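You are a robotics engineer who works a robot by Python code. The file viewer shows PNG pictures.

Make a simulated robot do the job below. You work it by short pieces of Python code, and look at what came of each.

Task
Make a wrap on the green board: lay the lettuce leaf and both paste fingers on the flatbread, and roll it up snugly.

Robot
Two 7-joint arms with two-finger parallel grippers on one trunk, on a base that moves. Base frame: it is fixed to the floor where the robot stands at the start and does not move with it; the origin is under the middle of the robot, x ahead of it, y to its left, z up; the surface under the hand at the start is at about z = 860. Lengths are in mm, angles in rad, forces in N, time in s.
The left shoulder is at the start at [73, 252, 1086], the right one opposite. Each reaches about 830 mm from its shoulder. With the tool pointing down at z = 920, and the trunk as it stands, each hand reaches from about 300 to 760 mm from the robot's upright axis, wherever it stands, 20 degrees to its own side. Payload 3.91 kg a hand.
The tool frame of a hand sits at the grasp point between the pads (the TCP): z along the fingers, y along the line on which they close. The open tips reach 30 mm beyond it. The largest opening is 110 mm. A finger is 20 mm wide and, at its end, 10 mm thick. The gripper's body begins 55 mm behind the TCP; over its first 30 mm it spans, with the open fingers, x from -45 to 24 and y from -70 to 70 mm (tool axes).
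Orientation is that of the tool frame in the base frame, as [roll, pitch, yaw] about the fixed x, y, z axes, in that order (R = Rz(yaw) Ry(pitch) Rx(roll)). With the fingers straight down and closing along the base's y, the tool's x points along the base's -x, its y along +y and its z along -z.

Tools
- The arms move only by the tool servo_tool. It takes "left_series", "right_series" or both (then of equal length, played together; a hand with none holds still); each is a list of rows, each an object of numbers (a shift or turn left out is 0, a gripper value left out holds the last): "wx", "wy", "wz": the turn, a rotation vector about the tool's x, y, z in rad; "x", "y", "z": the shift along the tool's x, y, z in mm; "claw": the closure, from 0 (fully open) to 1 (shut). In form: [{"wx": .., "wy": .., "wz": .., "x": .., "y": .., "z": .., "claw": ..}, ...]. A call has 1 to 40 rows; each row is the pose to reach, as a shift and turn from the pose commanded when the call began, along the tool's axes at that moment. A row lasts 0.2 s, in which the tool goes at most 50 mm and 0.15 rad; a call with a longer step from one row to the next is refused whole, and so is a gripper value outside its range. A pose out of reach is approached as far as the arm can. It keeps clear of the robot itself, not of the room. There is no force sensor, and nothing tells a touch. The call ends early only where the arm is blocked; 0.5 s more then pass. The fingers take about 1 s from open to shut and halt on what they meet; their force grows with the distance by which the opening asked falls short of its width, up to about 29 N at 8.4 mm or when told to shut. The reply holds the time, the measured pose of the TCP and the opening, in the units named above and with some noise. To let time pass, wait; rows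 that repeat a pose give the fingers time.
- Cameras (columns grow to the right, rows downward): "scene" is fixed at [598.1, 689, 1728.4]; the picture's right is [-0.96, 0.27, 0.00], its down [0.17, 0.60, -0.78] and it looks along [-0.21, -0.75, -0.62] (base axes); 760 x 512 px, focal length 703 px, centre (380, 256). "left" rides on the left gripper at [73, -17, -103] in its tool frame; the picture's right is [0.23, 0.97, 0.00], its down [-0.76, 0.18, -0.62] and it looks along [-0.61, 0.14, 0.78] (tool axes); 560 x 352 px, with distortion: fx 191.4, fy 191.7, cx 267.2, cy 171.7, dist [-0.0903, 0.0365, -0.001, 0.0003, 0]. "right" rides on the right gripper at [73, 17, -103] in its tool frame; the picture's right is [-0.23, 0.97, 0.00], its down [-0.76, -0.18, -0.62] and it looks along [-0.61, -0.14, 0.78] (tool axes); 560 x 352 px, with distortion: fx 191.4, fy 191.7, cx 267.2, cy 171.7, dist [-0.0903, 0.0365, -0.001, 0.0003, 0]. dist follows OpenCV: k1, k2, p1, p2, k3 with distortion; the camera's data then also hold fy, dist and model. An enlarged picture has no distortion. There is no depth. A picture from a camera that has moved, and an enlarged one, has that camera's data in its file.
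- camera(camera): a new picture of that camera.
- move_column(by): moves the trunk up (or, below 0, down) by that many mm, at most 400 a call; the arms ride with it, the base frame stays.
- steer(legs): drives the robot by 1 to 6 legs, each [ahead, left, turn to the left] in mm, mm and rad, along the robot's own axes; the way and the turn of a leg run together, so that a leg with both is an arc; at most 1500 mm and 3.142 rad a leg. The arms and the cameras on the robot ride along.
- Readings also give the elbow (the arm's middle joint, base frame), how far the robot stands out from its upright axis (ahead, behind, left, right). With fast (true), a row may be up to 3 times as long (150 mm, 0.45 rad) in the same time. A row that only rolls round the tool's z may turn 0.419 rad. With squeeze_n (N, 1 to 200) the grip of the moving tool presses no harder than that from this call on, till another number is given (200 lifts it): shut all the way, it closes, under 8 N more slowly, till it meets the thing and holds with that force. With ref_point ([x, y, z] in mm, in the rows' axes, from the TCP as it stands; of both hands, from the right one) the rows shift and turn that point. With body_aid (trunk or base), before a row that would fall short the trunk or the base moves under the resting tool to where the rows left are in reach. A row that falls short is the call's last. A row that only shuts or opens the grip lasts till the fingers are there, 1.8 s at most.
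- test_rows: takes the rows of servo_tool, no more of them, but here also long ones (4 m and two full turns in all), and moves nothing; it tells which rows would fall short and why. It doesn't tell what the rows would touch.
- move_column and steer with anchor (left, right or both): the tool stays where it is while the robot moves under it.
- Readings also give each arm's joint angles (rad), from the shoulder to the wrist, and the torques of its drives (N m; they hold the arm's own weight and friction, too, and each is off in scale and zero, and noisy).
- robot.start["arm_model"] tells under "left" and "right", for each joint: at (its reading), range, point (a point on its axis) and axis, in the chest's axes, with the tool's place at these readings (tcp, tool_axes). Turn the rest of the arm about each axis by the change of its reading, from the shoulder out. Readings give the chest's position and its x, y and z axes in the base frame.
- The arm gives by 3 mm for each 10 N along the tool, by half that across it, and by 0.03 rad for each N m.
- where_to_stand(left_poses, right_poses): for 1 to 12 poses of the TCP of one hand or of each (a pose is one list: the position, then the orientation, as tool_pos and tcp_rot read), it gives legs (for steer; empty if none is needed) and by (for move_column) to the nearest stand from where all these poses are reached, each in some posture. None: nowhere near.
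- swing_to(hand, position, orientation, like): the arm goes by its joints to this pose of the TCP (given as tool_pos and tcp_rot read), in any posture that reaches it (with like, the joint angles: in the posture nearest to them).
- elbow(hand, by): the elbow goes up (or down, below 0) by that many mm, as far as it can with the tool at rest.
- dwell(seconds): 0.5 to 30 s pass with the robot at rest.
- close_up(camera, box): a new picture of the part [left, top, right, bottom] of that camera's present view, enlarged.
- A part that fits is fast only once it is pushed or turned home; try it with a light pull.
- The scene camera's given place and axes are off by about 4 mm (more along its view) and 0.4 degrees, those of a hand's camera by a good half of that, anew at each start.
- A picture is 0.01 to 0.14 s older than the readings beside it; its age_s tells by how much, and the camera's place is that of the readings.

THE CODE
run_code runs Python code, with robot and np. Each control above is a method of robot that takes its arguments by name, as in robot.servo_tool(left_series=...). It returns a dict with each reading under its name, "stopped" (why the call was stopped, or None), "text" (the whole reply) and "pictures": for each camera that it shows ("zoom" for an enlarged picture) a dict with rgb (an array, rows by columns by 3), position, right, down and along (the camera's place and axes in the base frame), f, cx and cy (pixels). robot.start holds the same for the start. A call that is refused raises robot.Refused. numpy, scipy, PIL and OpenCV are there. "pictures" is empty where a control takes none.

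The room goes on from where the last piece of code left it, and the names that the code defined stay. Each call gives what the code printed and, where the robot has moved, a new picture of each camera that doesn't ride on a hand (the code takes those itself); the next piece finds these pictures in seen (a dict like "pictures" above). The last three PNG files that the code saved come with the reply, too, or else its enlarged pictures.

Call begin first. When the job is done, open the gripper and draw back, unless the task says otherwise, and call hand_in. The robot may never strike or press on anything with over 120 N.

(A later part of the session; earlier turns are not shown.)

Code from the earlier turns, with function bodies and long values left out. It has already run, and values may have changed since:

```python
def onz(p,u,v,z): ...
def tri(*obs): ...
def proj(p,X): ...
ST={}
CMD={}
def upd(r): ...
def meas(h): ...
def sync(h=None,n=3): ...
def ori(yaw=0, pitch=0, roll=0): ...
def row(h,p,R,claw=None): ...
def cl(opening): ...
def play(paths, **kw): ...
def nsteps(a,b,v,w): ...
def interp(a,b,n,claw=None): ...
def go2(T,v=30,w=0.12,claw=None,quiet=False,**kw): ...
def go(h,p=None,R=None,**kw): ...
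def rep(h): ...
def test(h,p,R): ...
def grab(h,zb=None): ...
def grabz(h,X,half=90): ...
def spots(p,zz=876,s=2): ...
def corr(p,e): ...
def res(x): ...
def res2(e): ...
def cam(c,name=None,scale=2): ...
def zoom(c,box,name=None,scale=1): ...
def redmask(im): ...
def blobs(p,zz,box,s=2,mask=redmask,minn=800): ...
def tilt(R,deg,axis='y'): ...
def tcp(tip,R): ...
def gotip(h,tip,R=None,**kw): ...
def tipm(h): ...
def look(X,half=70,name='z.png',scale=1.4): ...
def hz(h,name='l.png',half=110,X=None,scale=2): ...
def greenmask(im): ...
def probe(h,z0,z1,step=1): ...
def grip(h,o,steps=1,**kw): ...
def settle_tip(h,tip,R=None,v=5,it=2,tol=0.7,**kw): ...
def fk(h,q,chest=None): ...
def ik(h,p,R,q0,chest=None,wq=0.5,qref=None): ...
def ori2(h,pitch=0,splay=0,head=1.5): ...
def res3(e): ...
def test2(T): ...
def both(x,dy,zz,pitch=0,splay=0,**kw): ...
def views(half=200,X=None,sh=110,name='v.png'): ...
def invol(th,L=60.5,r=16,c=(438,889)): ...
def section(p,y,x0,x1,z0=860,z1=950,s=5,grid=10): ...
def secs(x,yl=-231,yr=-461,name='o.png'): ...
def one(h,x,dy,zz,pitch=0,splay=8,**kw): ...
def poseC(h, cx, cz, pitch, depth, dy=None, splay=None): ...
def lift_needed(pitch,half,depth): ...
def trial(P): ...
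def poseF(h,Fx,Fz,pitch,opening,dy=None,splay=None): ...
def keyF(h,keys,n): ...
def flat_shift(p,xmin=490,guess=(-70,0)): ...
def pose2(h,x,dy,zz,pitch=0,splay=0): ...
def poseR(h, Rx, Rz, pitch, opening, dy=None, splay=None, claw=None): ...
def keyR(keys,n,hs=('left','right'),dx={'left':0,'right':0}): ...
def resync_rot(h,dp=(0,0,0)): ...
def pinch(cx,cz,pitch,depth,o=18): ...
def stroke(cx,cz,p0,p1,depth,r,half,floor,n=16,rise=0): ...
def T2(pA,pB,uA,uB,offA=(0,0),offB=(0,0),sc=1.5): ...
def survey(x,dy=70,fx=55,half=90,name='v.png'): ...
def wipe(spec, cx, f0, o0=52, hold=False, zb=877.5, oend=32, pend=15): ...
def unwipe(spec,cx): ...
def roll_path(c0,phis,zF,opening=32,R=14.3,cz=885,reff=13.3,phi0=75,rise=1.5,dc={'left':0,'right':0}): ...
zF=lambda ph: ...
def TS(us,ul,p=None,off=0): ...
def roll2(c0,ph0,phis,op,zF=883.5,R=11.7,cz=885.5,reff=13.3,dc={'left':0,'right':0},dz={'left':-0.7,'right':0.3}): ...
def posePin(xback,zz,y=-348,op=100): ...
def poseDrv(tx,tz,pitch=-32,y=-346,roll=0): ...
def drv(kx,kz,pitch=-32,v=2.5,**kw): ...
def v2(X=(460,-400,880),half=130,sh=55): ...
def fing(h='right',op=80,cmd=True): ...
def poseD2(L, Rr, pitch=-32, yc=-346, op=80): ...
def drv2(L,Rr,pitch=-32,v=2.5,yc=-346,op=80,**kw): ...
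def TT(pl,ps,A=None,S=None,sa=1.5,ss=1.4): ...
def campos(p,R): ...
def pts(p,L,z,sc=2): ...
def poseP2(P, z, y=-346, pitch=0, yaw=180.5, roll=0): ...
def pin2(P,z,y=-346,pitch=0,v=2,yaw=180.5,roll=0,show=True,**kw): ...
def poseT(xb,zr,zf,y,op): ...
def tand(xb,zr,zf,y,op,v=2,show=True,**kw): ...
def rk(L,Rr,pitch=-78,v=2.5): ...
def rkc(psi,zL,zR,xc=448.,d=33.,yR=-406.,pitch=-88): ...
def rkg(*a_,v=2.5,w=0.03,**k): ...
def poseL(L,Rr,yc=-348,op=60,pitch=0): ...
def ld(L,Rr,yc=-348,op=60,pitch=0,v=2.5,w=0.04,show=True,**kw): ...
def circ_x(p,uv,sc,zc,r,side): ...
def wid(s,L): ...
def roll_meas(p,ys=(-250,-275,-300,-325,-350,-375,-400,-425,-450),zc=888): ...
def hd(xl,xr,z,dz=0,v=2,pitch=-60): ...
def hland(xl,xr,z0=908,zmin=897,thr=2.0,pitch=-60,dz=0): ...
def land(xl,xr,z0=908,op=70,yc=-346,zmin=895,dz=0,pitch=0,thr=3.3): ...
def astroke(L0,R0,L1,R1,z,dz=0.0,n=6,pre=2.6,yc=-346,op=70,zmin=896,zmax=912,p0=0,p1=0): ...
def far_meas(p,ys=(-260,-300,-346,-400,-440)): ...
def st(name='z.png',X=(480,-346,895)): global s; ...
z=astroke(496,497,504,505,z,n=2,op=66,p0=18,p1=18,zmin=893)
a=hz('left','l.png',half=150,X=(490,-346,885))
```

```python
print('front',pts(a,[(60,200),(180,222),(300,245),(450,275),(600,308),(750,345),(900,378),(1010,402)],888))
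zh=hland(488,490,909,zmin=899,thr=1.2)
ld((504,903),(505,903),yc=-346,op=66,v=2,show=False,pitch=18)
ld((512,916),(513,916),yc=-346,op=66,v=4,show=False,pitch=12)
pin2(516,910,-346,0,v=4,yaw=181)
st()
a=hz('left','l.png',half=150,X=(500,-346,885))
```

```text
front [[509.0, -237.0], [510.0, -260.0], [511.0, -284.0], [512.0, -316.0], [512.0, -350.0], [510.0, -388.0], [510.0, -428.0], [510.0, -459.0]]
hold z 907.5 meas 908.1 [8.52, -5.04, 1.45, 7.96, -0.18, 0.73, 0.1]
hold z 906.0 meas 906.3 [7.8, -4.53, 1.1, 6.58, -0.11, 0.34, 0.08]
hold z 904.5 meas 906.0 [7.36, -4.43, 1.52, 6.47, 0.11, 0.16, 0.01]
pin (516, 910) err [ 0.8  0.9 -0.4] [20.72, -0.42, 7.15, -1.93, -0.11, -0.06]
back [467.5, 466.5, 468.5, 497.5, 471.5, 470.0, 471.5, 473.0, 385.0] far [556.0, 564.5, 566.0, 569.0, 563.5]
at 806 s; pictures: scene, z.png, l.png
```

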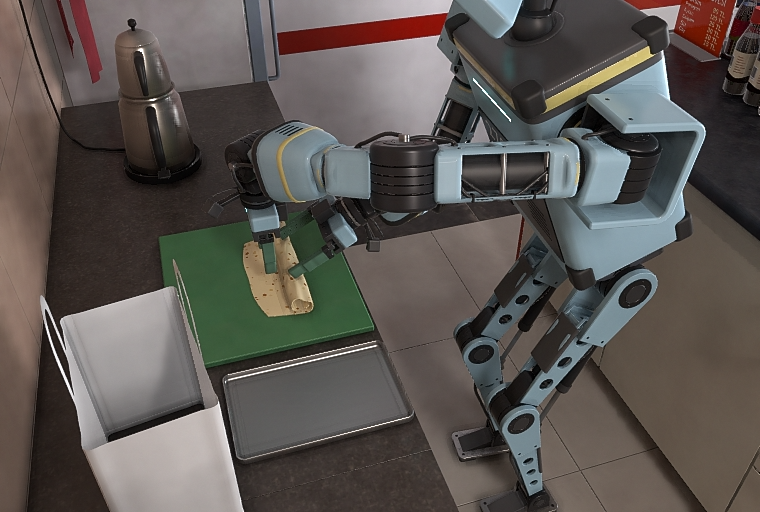

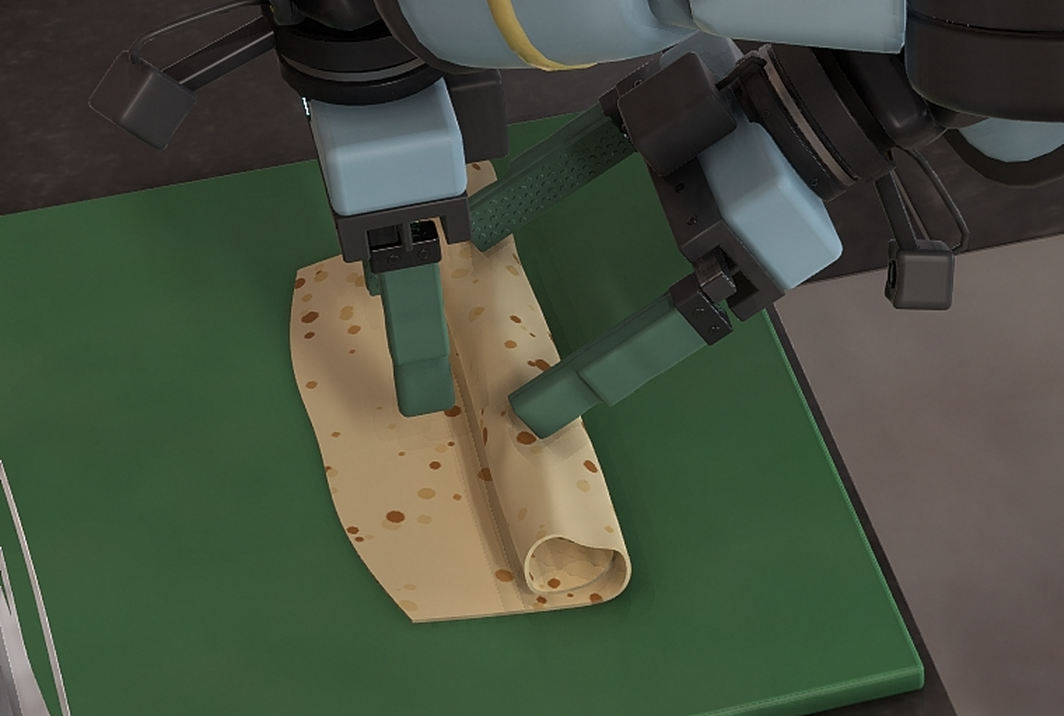

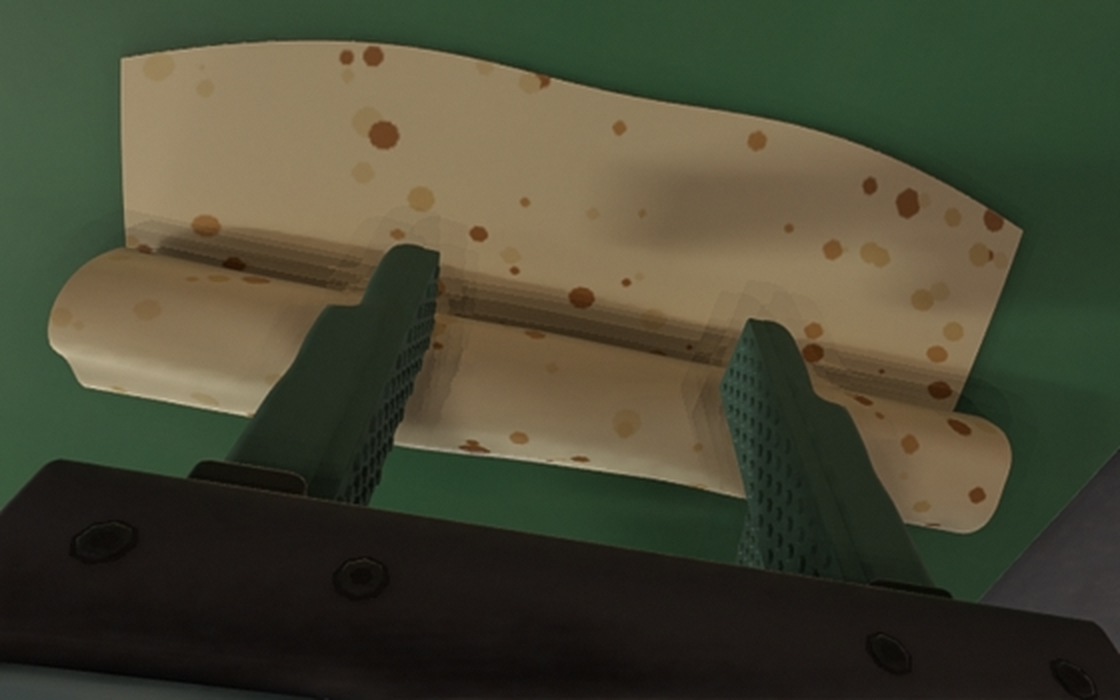

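```python
pin2(514,882,-346,0,v=4,yaw=181)
pin2(514,872.4,-346,0,v=2,yaw=181)
def both(dx,v=2):
    go2({h:(CMD[h][0]+np.array([dx,0,0]),CMD[h][1]) for h in ('left','right')},v=v,quiet=True)
    for h in ('left','right'): print(h,(meas(h)[0]-CMD[h][0]).round(1),ST[h+'_joint torques'])
both(-25)
st()
a=hz('left','l.png',half=150,X=(480,-346,885))
```

```text
pin (514, 882) err [ 0.4  1.6 -0.3] [21.45, 0.5, 7.23, -1.8, -0.07, -0.07]
pin (514, 872.4) err [0.7 0.5 1.2] [19.39, -0.73, 6.85, -1.78, -0.1, -0.11]
left [0.9 0.8 0.6] [18.28, -1.14, 7.33, -1.22, 0.37, -0.38, 0.02]
right [ 0.4 -0.5 -1.7] [7.73, -5.07, 1.43, 7.44, -0.36, 0.77, 0.08]
back [448.5, 449.5, 451.0, 471.0, 452.5, 454.5, 455.0, 454.5, None] far [544.5, 552.5, 556.5, 562.5, 558.5]
at 812 s; pictures: scene, z.png, l.png
```

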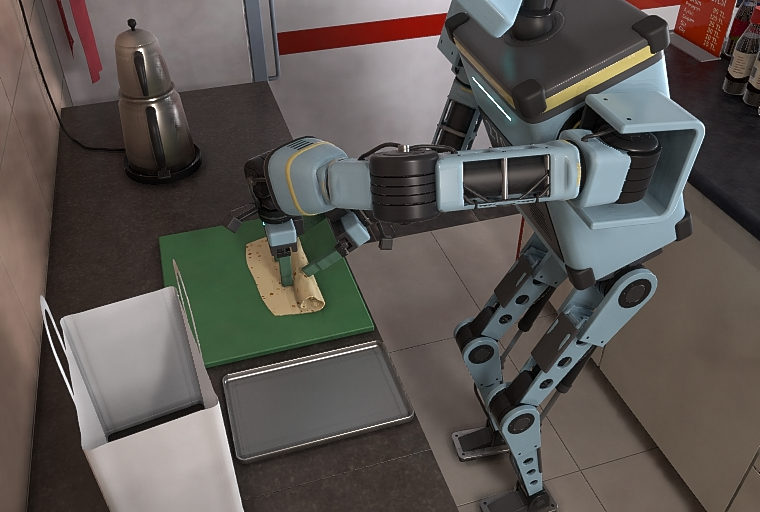

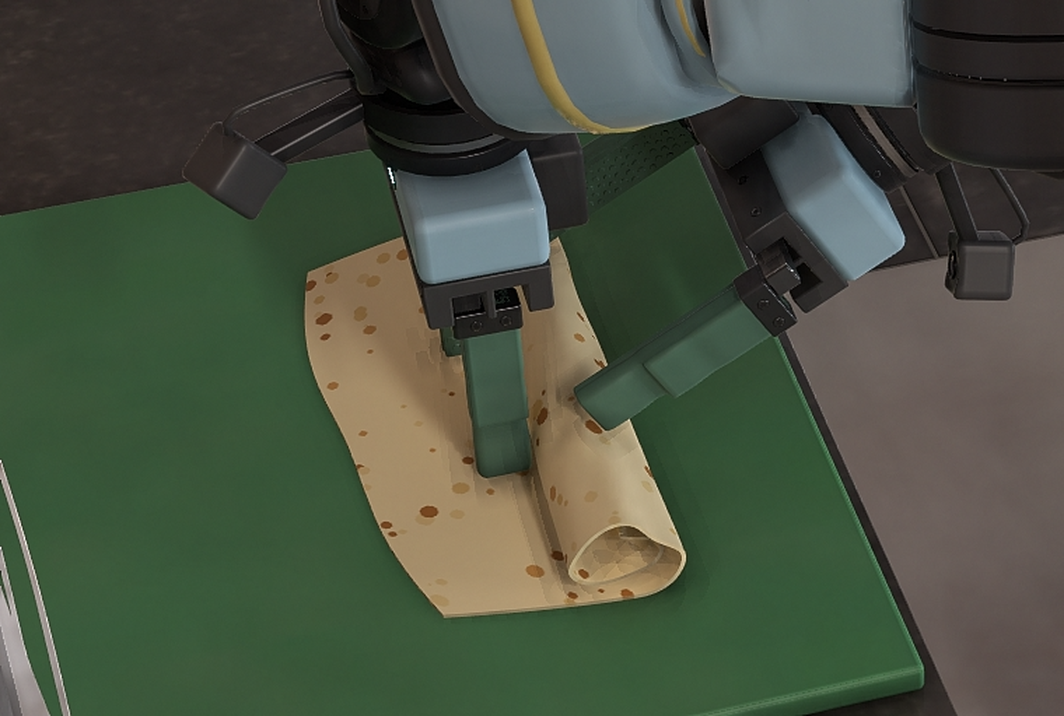

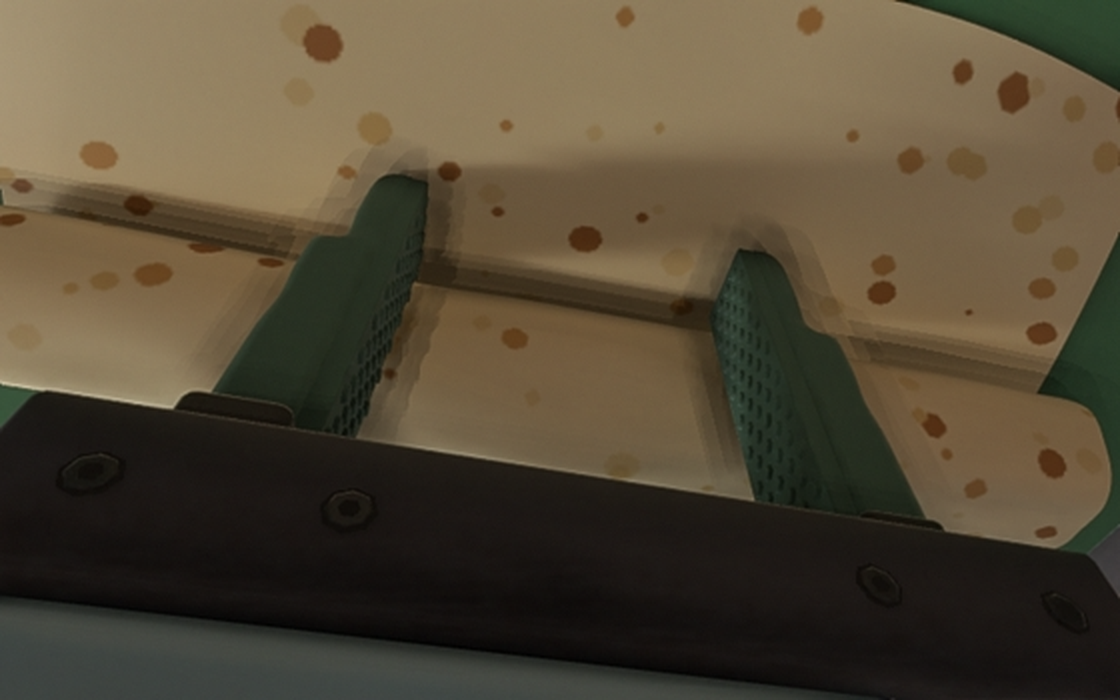

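```python
pin2(489,871.4,-346,0,v=2,yaw=181)
def drag(P,xh,yaw,zp=871.4,zh=904.5):
    go2({'left':poseP2(P,zp,-346,0,yaw),'right':poseD2((xh,zh),(xh+1,zh),-60,-346,110)},v=2,w=0.03,quiet=True)
    for h in ('left','right'): print(h,(meas(h)[0]-CMD[h][0]).round(1),ST[h+'_joint torques'])
drag(474,448,178.5)
st()
a=hz('left','l.png',half=150,X=(470,-346,885))
```

```text
pin (489, 871.4) err [1.1 0.8 1.5] [17.05, -0.84, 6.88, -1.63, 0.07, -0.2]
left [1.5 0.1 2.1] [17.1, -0.63, 6.49, -0.27, 0.39, -0.37, 0.14]
right [ 0.1 -0.4 -1.9] [7.97, -5.85, 1.63, 7.63, -0.33, 0.71, 0.02]
back [435.5, 435.5, 436.0, 456.0, 437.0, 437.5, 438.0, 438.0, None] far [532.0, 539.5, 542.5, 547.5, 543.0]
at 814 s; pictures: scene, z.png, l.png
```

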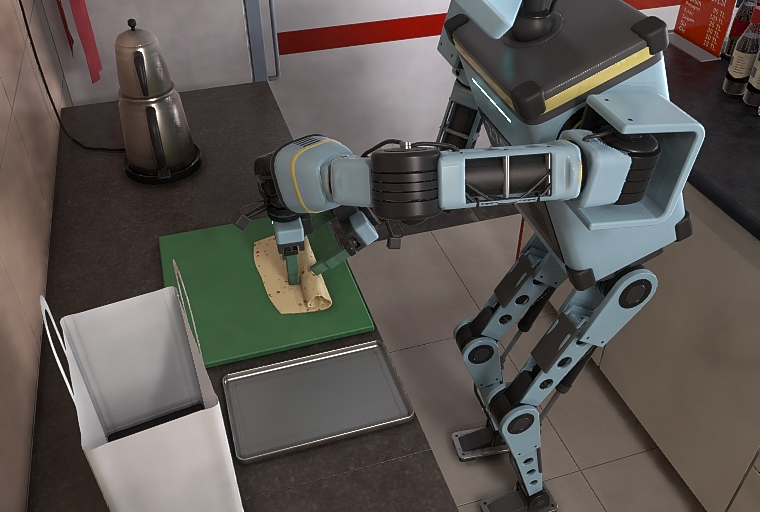

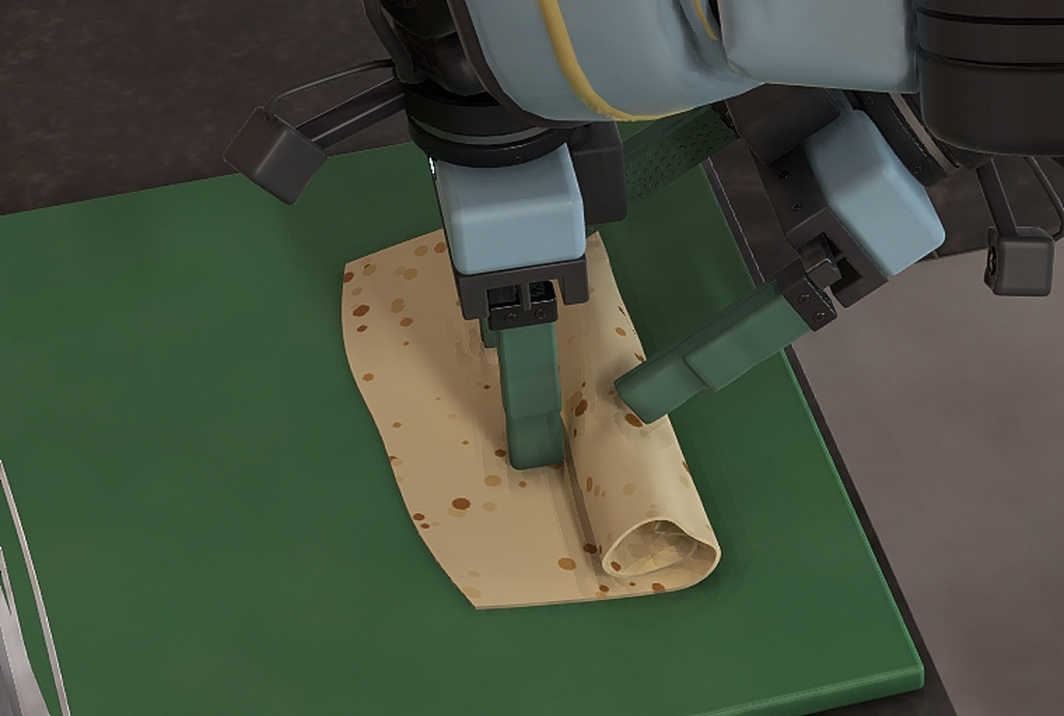

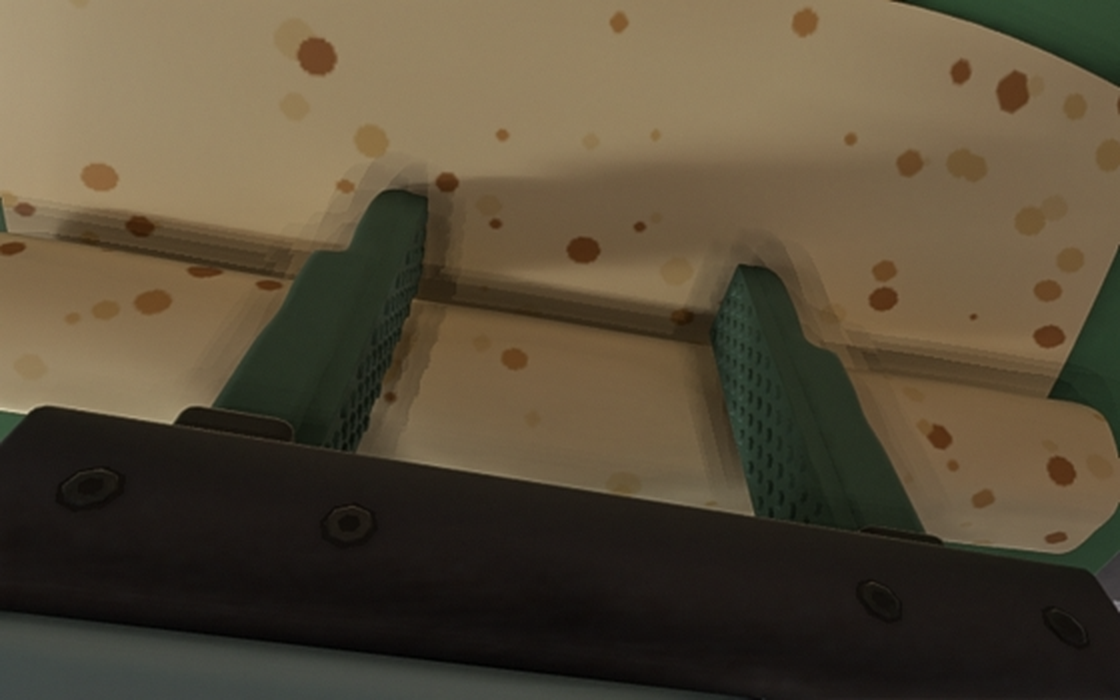

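```python
drag(449,423,177.8)
st()
a=hz('left','l.png',half=150,X=(450,-346,885))
b=hz('right','r.png',half=200,X=(430,-346,885))
```

```text
left [2.7 0.5 2.7] [14.82, -2.25, 6.14, -0.23, 0.74, -0.1, 0.07]
right [ 0.8 -0.2 -0.7] [7.09, -5.01, 1.42, 7.69, -0.36, 0.64, 0.02]
back [410.0, 410.5, 412.0, 429.5, 412.0, 415.0, 414.0, 413.0, 385.0] far [508.0, 515.5, 519.0, 525.0, 520.0]
at 817 s; pictures: scene, z.png, l.png, r.png
```

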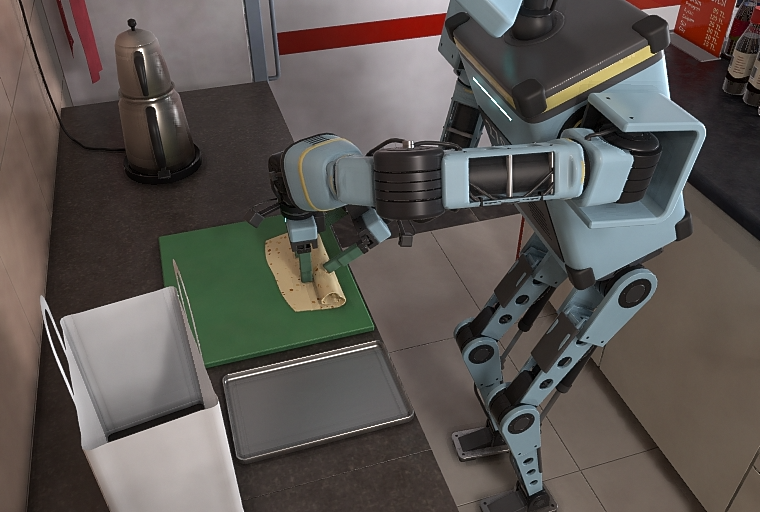

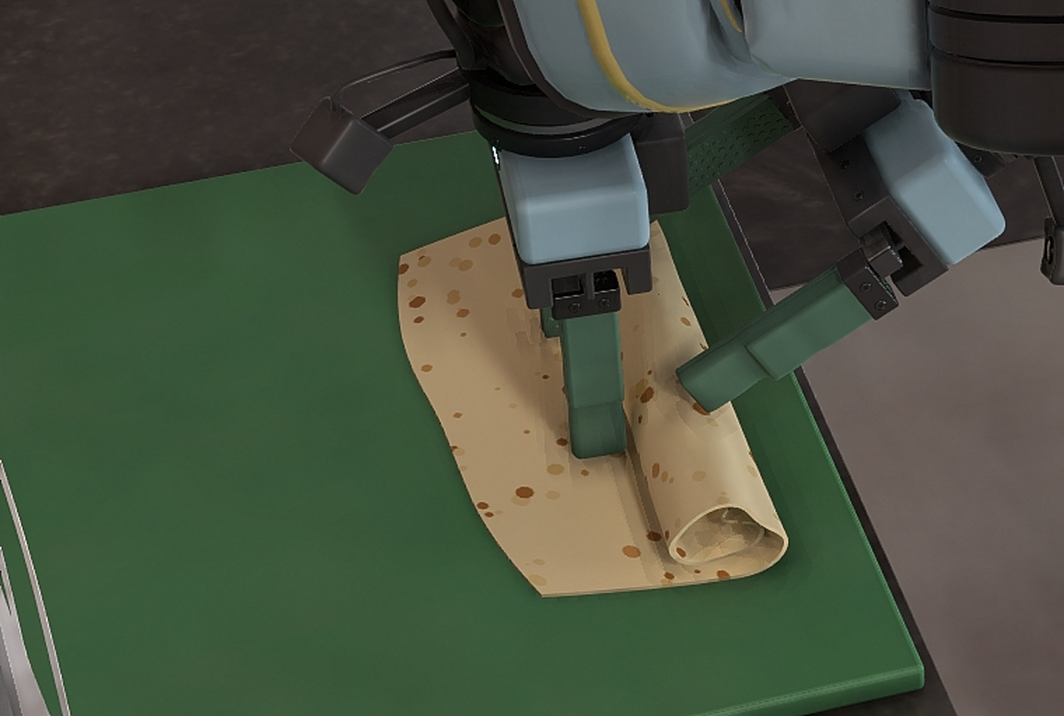

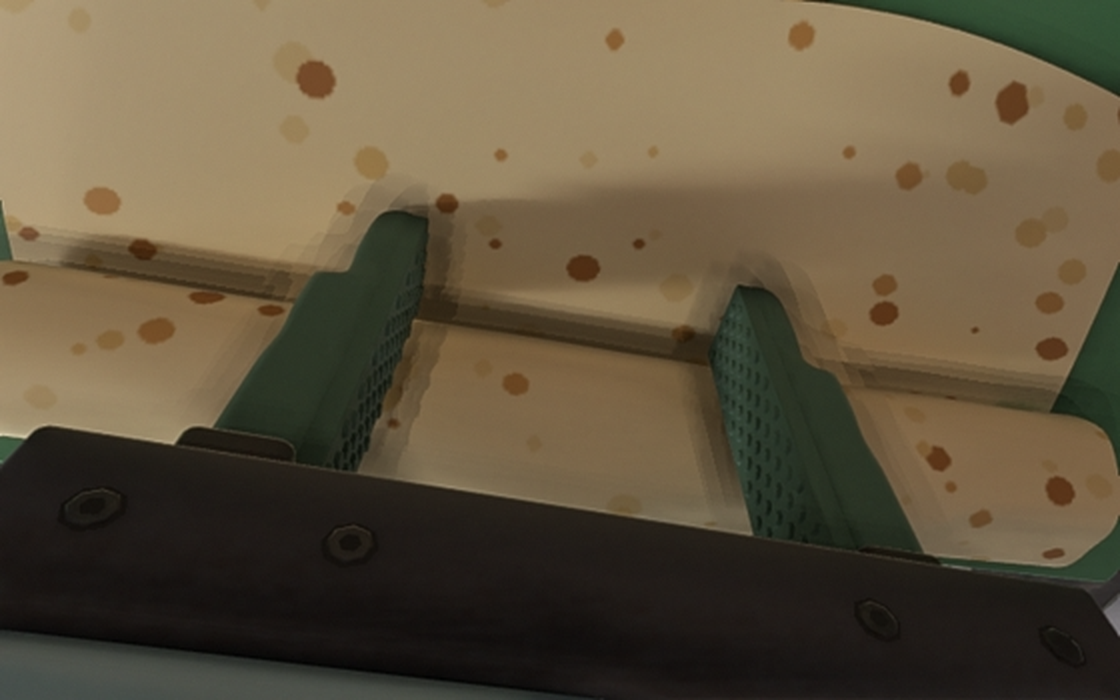

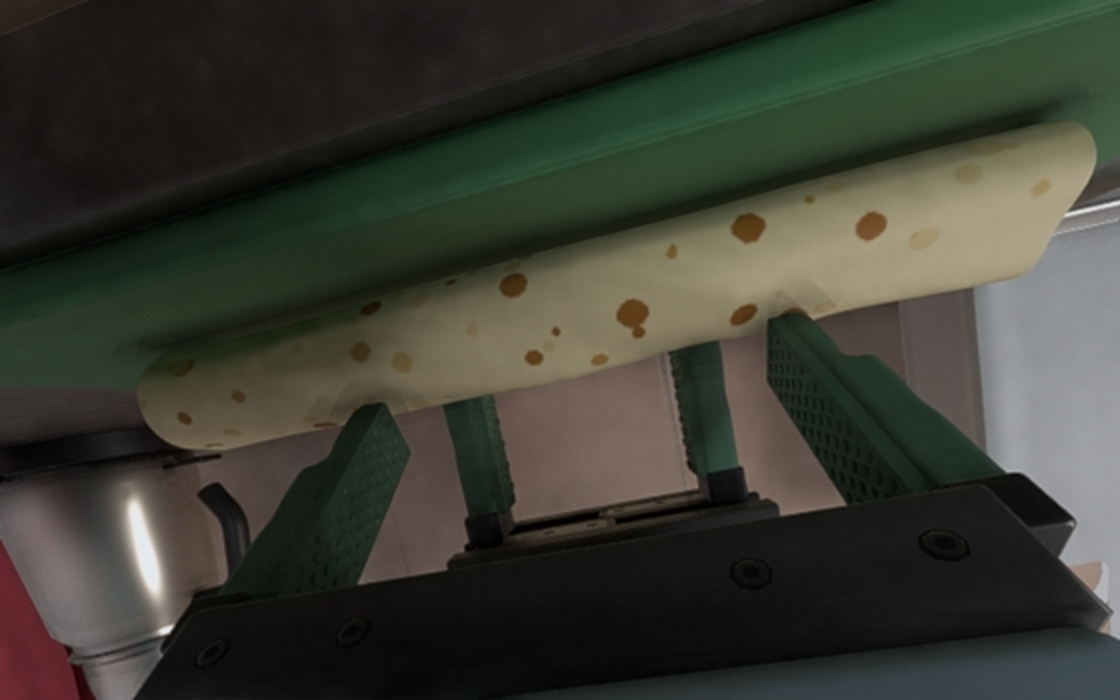

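```python
pin2(449,872.8,-346,0,v=2,yaw=177.8)
hd(423,424,909); hd(431,433,910)
zh=hland(431,433,908,zmin=899,thr=1.2)
pin2(451,880,-346,0,v=2,yaw=177.8,show=False)
pin2(454,915,-346,0,v=4,yaw=179,show=False)
ld((458,918),(459,918),yc=-346,op=66,v=4,show=False,pitch=18,w=0.06)
st('z0.png')
a=hz('left','l.png',half=150,X=(450,-346,885))
z=land(434,436,z0=910,op=66,pitch=18,zmin=897,thr=3.0)
st()
```

```text
pin (449, 872.8) err [2.6 0.3 1.3] [15.18, -1.81, 7.55, -0.22, 0.59, -0.11]
hold z 906.5 meas 903.4 [7.31, -5.79, 1.22, 7.83, -0.42, 0.73, 0.06]
hold z 905.0 meas 903.6 [7.61, -4.88, 1.55, 7.56, -0.25, 0.74, 0.05]
hold z 903.5 meas 901.2 [7.15, -5.05, 1.38, 7.59, -0.4, 0.77, 0.07]
hold z 902.0 meas 900.2 [7.26, -5.09, 1.06, 7.77, -0.41, 0.74, 0.08]
hold z 900.5 meas 897.6 [7.34, -5.01, 1.08, 8.02, -0.39, 0.71, 0.07]
hold z 899.0 meas 897.4 [6.91, -5.03, 0.96, 7.51, -0.38, 0.71, 0.09]
back [391.5, 393.0, 394.5, 434.5, 395.0, 396.5, 399.5, 400.5, 435.0] far [506.0, 515.5, 518.5, 523.5, 518.0]
land z 908.5 meas 909.0 dT 0.3
land z 907.0 meas 907.5 dT -0.1
land z 905.5 meas 906.6 dT 0.1
land z 904.0 meas 904.4 dT -0.1
land z 902.5 meas 902.9 dT 0.0
land z 901.0 meas 900.6 dT 0.1
land z 899.5 meas 900.3 dT -0.5
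land z 898.0 meas 898.4 dT -0.5
land z 896.5 meas 897.6 dT -0.4
back [391.5, 393.0, 394.0, 446.0, 395.5, 396.5, 399.5, 400.0, None] far [506.0, 515.5, 518.0, 523.5, 518.0]
at 835 s; pictures: scene, z0.png, l.png, z.png
```

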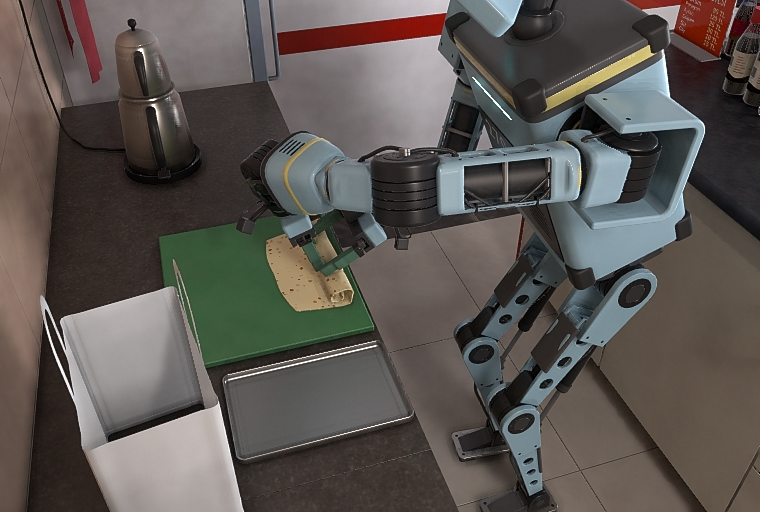

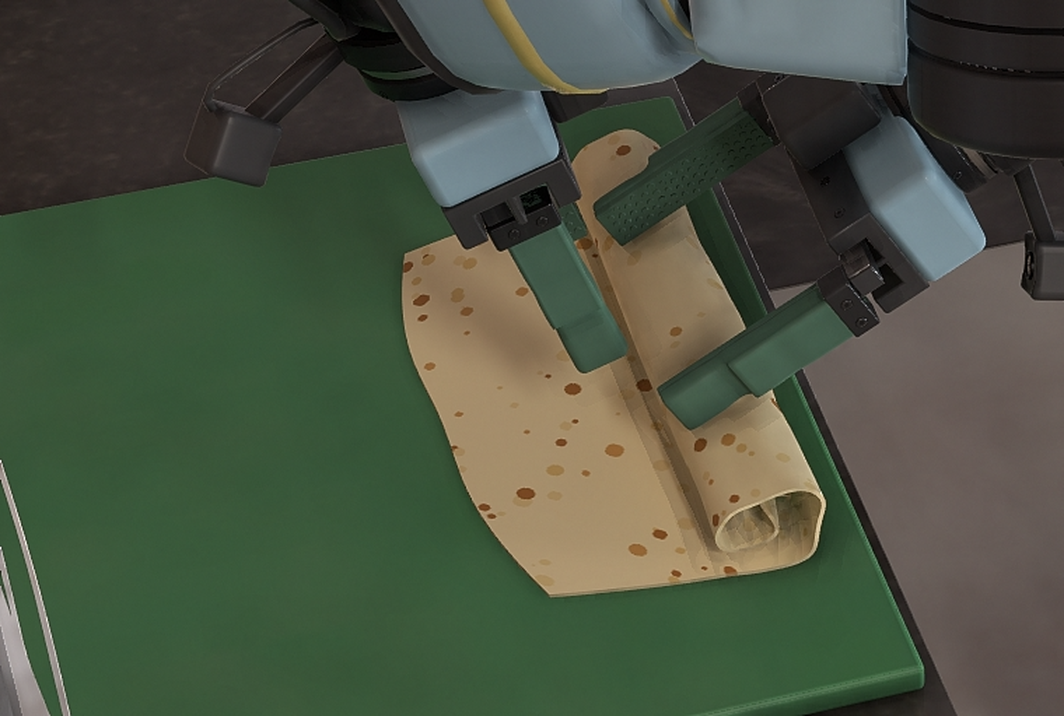

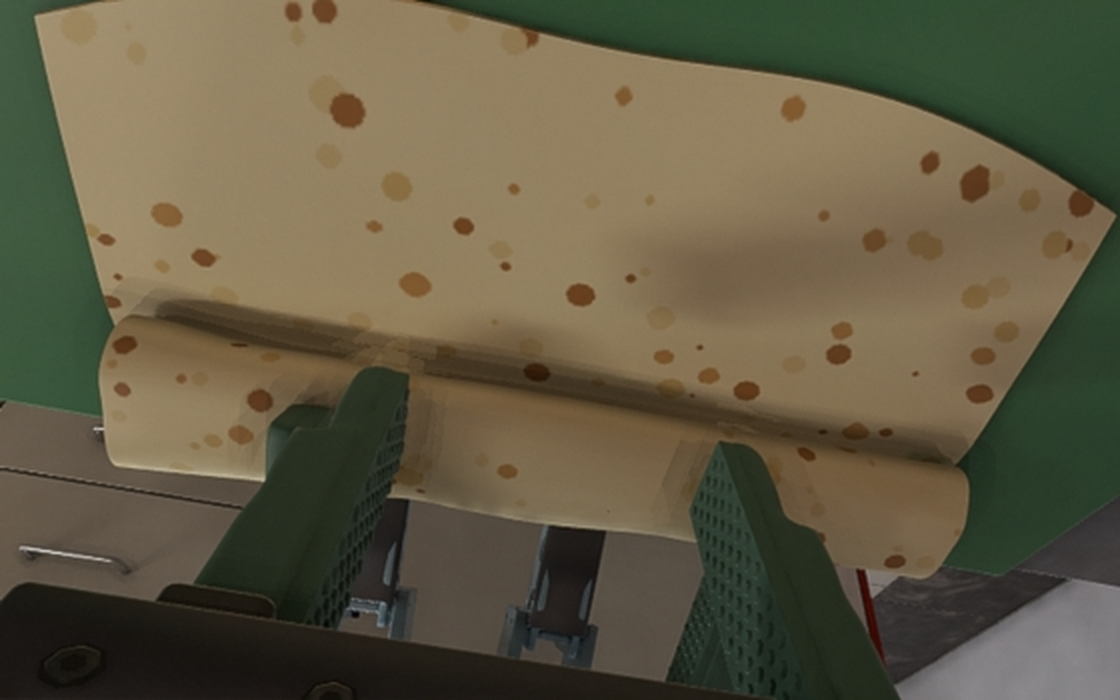

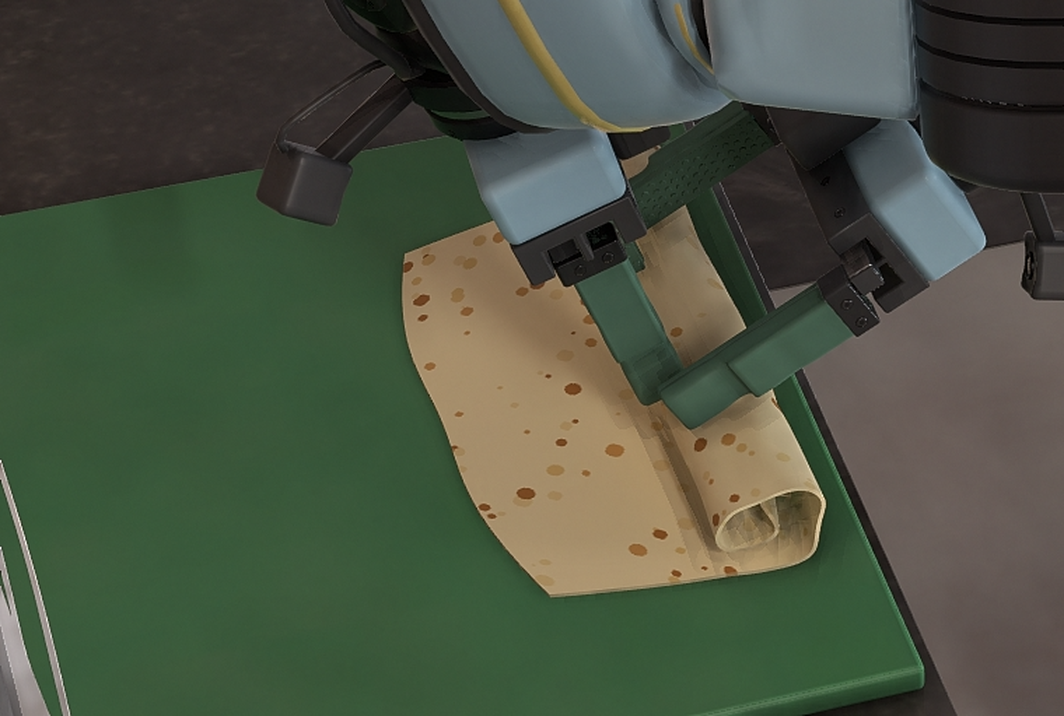

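```python
ld((440,915),(441,915),yc=-346,op=66,v=4,show=False,pitch=18)
hd(431,433,912,v=3)
ld((500,940),(500,940),yc=-346,op=66,v=8,show=False,pitch=10)
for P in [((420,903),-70),((455,896),-70),((488,890),-70)]:
    p,R=poseD2(P[0],P[0],P[1],-346,110); print(P,test2({'right':(p,R)}),campos(p,R))
hd(420,423,912,v=3,pitch=-70)
st()
a=hz('left','l.png',half=150,X=(440,-346,885))
b=hz('right','r.png',half=200,X=(430,-346,885))
print(ST['right_joint torques'])
```

```text
((420, 903), -70) every row is in reach [ 273.47 -329.    889.29]
((455, 896), -70) every row is in reach [ 308.47 -329.    882.29]
((488, 890), -70) every row is in reach [ 341.47 -329.    876.29]
back [392.0, 393.0, 394.5, 417.5, 402.0, 397.0, 398.0, 399.5, 420.0] far [506.0, 515.5, 518.0, 523.5, 518.0]
[6.83, -4.82, 1.63, 8.2, -0.47, 0.73, 0.06]
at 842 s; pictures: scene, z.png, l.png, r.png
```

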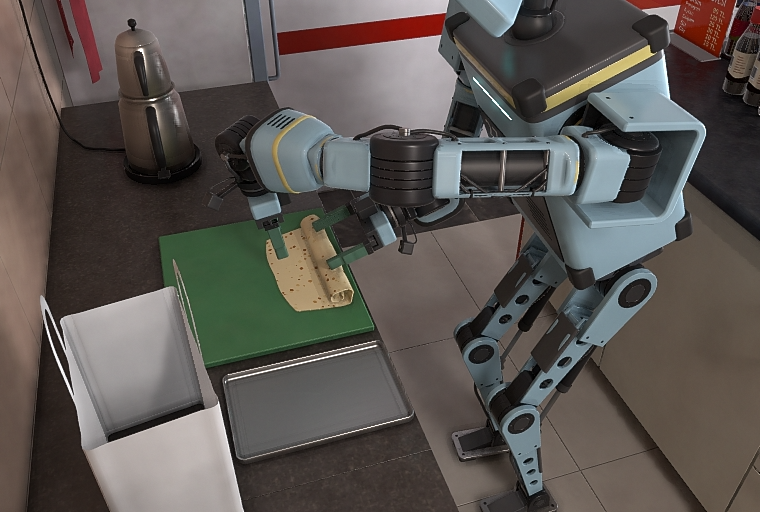

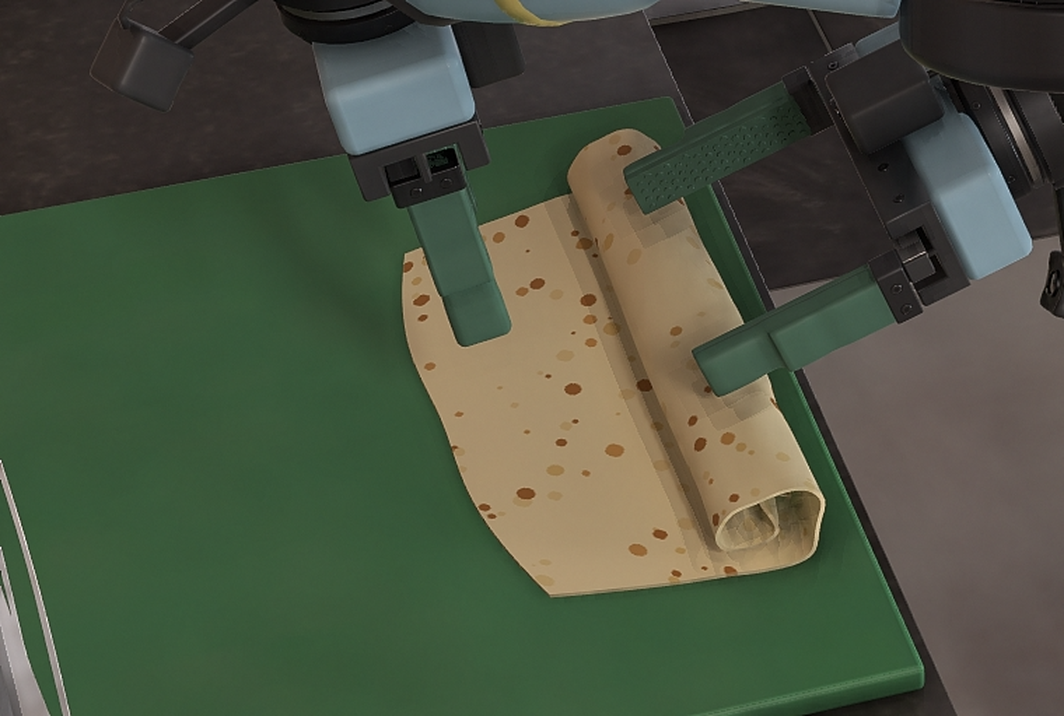

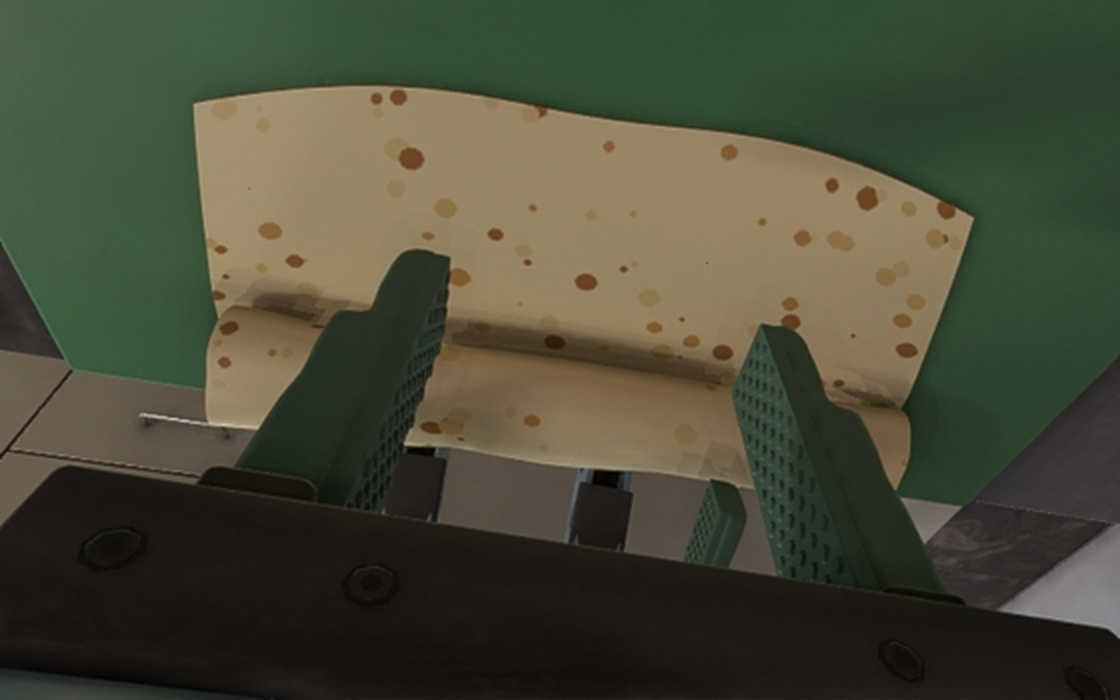

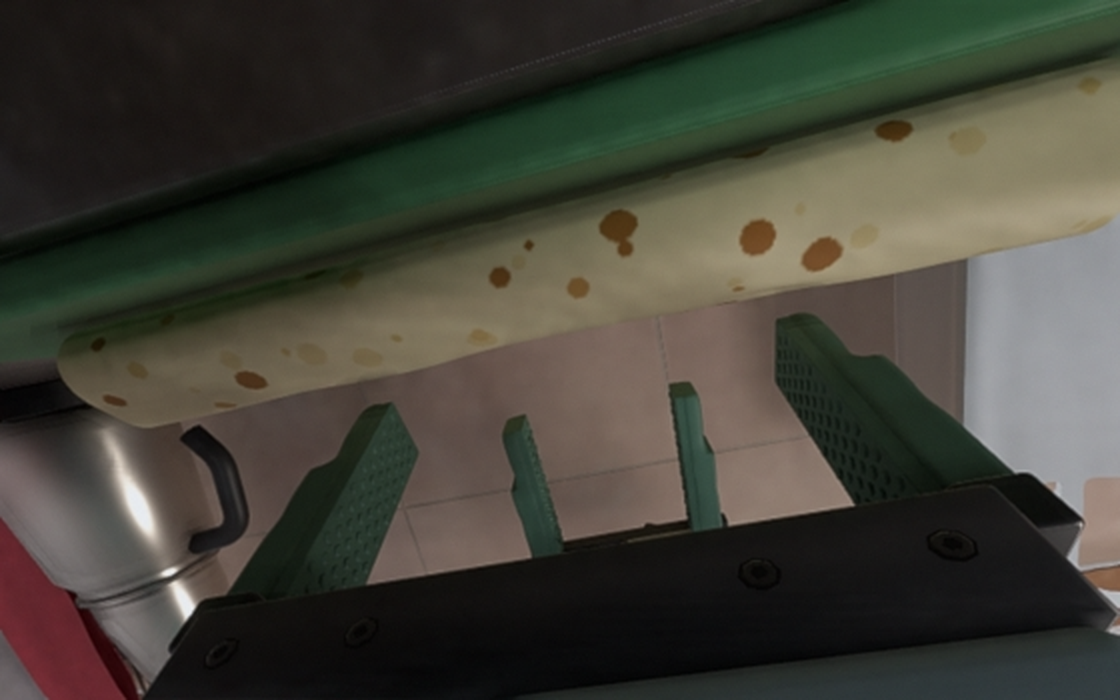

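```python
print('front',pts(a,[(240,307),(320,322),(450,345),(550,357),(650,370),(730,385),(850,402),(900,409)],888))
def hland(xl,xr,z0=908,zmin=895,thr=2.0,pitch=-60,dz=0):
    hd(xl,xr,z0,dz,v=3,pitch=pitch); z=z0; t0=ST['right_joint torques']
    while z>zmin:
        z-=1.5; zm=hd(xl,xr,z,dz,pitch=pitch); t=ST['right_joint torques']; d=t0[0]+t0[3]-t[0]-t[3]
        print('hold z %.1f meas %.1f dT %.1f'%(z,zm,d),t)
        if d>thr: break
    return z
zh=hland(419,423,908,zmin=896,thr=2.6,pitch=-70)
st()
b=hz('right','r.png',half=200,X=(430,-346,885))
```

```text
front [[438.0, -240.0], [437.0, -265.0], [438.0, -307.0], [441.0, -341.0], [443.0, -376.0], [443.0, -405.0], [445.0, -450.0], [446.0, -469.0]]
hold z 906.5 meas 906.2 dT 0.5 [6.3, -4.38, 1.6, 7.91, -0.47, 0.73, 0.08]
hold z 905.0 meas 904.0 dT 0.3 [6.19, -4.45, 1.43, 8.19, -0.5, 0.69, 0.03]
hold z 903.5 meas 902.3 dT 0.8 [6.17, -4.2, 1.46, 7.74, -0.48, 0.68, 0.06]
hold z 902.0 meas 900.7 dT 1.7 [5.72, -4.02, 1.17, 7.25, -0.31, 0.49, 0.1]
hold z 900.5 meas 901.0 dT 3.8 [4.69, -3.77, 1.0, 6.22, -0.01, 0.05, 0.21]
back [392.5, 393.0, 395.0, 421.0, 396.0, 398.0, 400.0, 400.0, 423.5] far [506.0, 515.5, 518.0, 523.5, 518.0]
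at 845 s; pictures: scene, z.png, r.png
```

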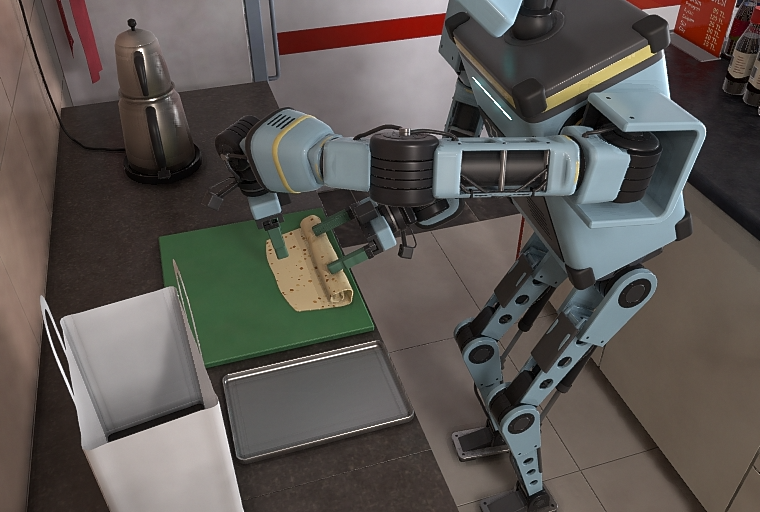

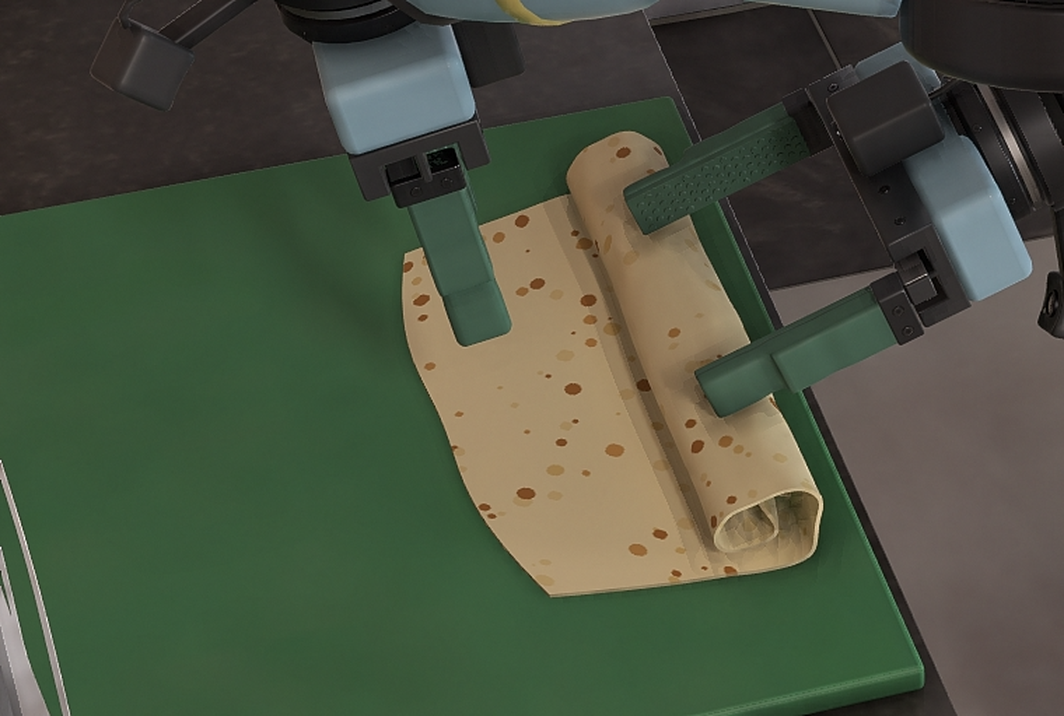

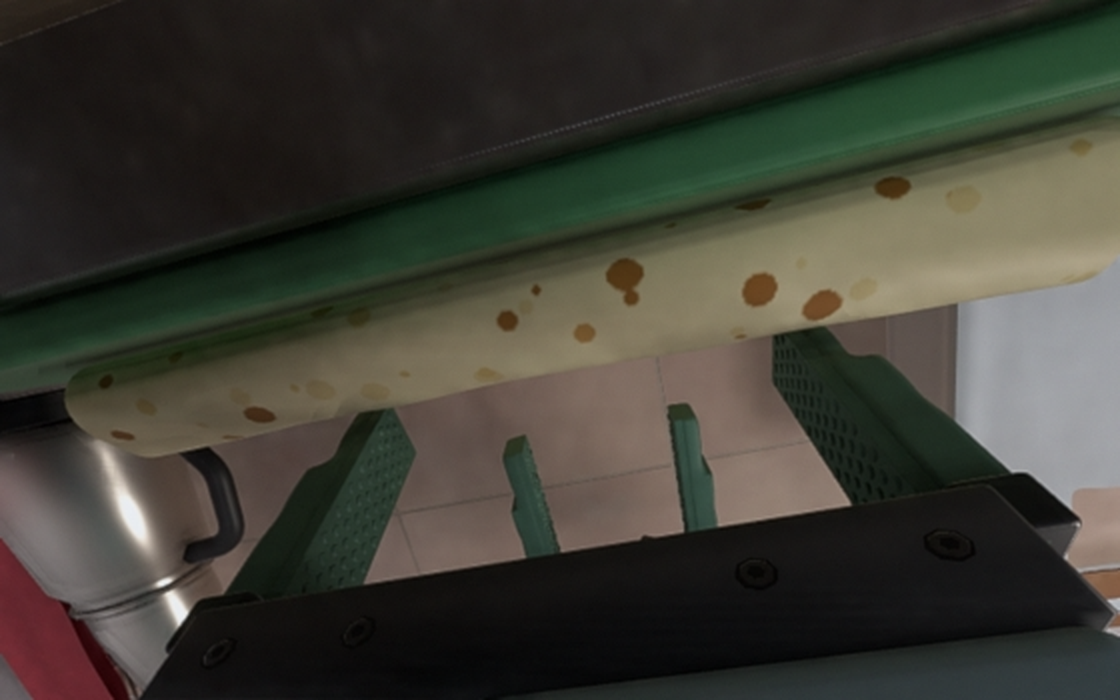

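```python
T56=np.array([-0.47,0.72])
def rstroke(x0,x1,z,skew=3,n=7,tg=1.1,pitch=-70,slope=0.176,zmin=884,zmax=910,skew1=None):
    if skew1 is None: skew1=skew
    for k in range(1,n+1):
        x=x0+(x1-x0)*k/n; z-=slope*(x1-x0)/n; z=float(np.clip(z,zmin,zmax)); sk=skew+(skew1-skew)*k/n
        zm=hd(x,x+sk,z,v=2.5,pitch=pitch); t=ST['right_joint torques']
        d=np.array(t[4:6])-T56; F=np.linalg.norm(d)*np.sign(d@np.array([0.55,-0.83]))
        print('x %.0f z %.1f meas %.1f F %.2f'%(x,z,zm,F),t[0],t[3],t[6])
        z-=float(np.clip((tg-F)/0.7,-1.5,1.5))
    return z
zh=rstroke(419,447,zh,skew=4,skew1=2)
st()
a=hz('left','l.png',half=150,X=(450,-346,885))
```

```text
x 423 z 899.8 meas 899.6 F 0.98 5.54 5.81 0.15
x 427 z 898.9 meas 900.5 F 1.05 5.22 5.69 0.17
x 431 z 898.2 meas 897.8 F 1.06 5.66 6.21 0.12
x 435 z 897.4 meas 897.5 F 1.30 5.05 5.69 0.2
x 439 z 897.0 meas 897.1 F 1.36 5.74 6.12 0.21
x 443 z 896.6 meas 896.4 F 1.09 5.71 5.94 0.25
x 447 z 895.9 meas 895.3 F 1.24 5.46 5.72 0.25
back [406.5, 406.0, 408.0, 448.0, 410.0, 414.0, 412.5, 412.5, 449.0] far [506.0, 515.5, 518.0, 523.5, 518.5]
at 851 s; pictures: scene, z.png, l.png
```

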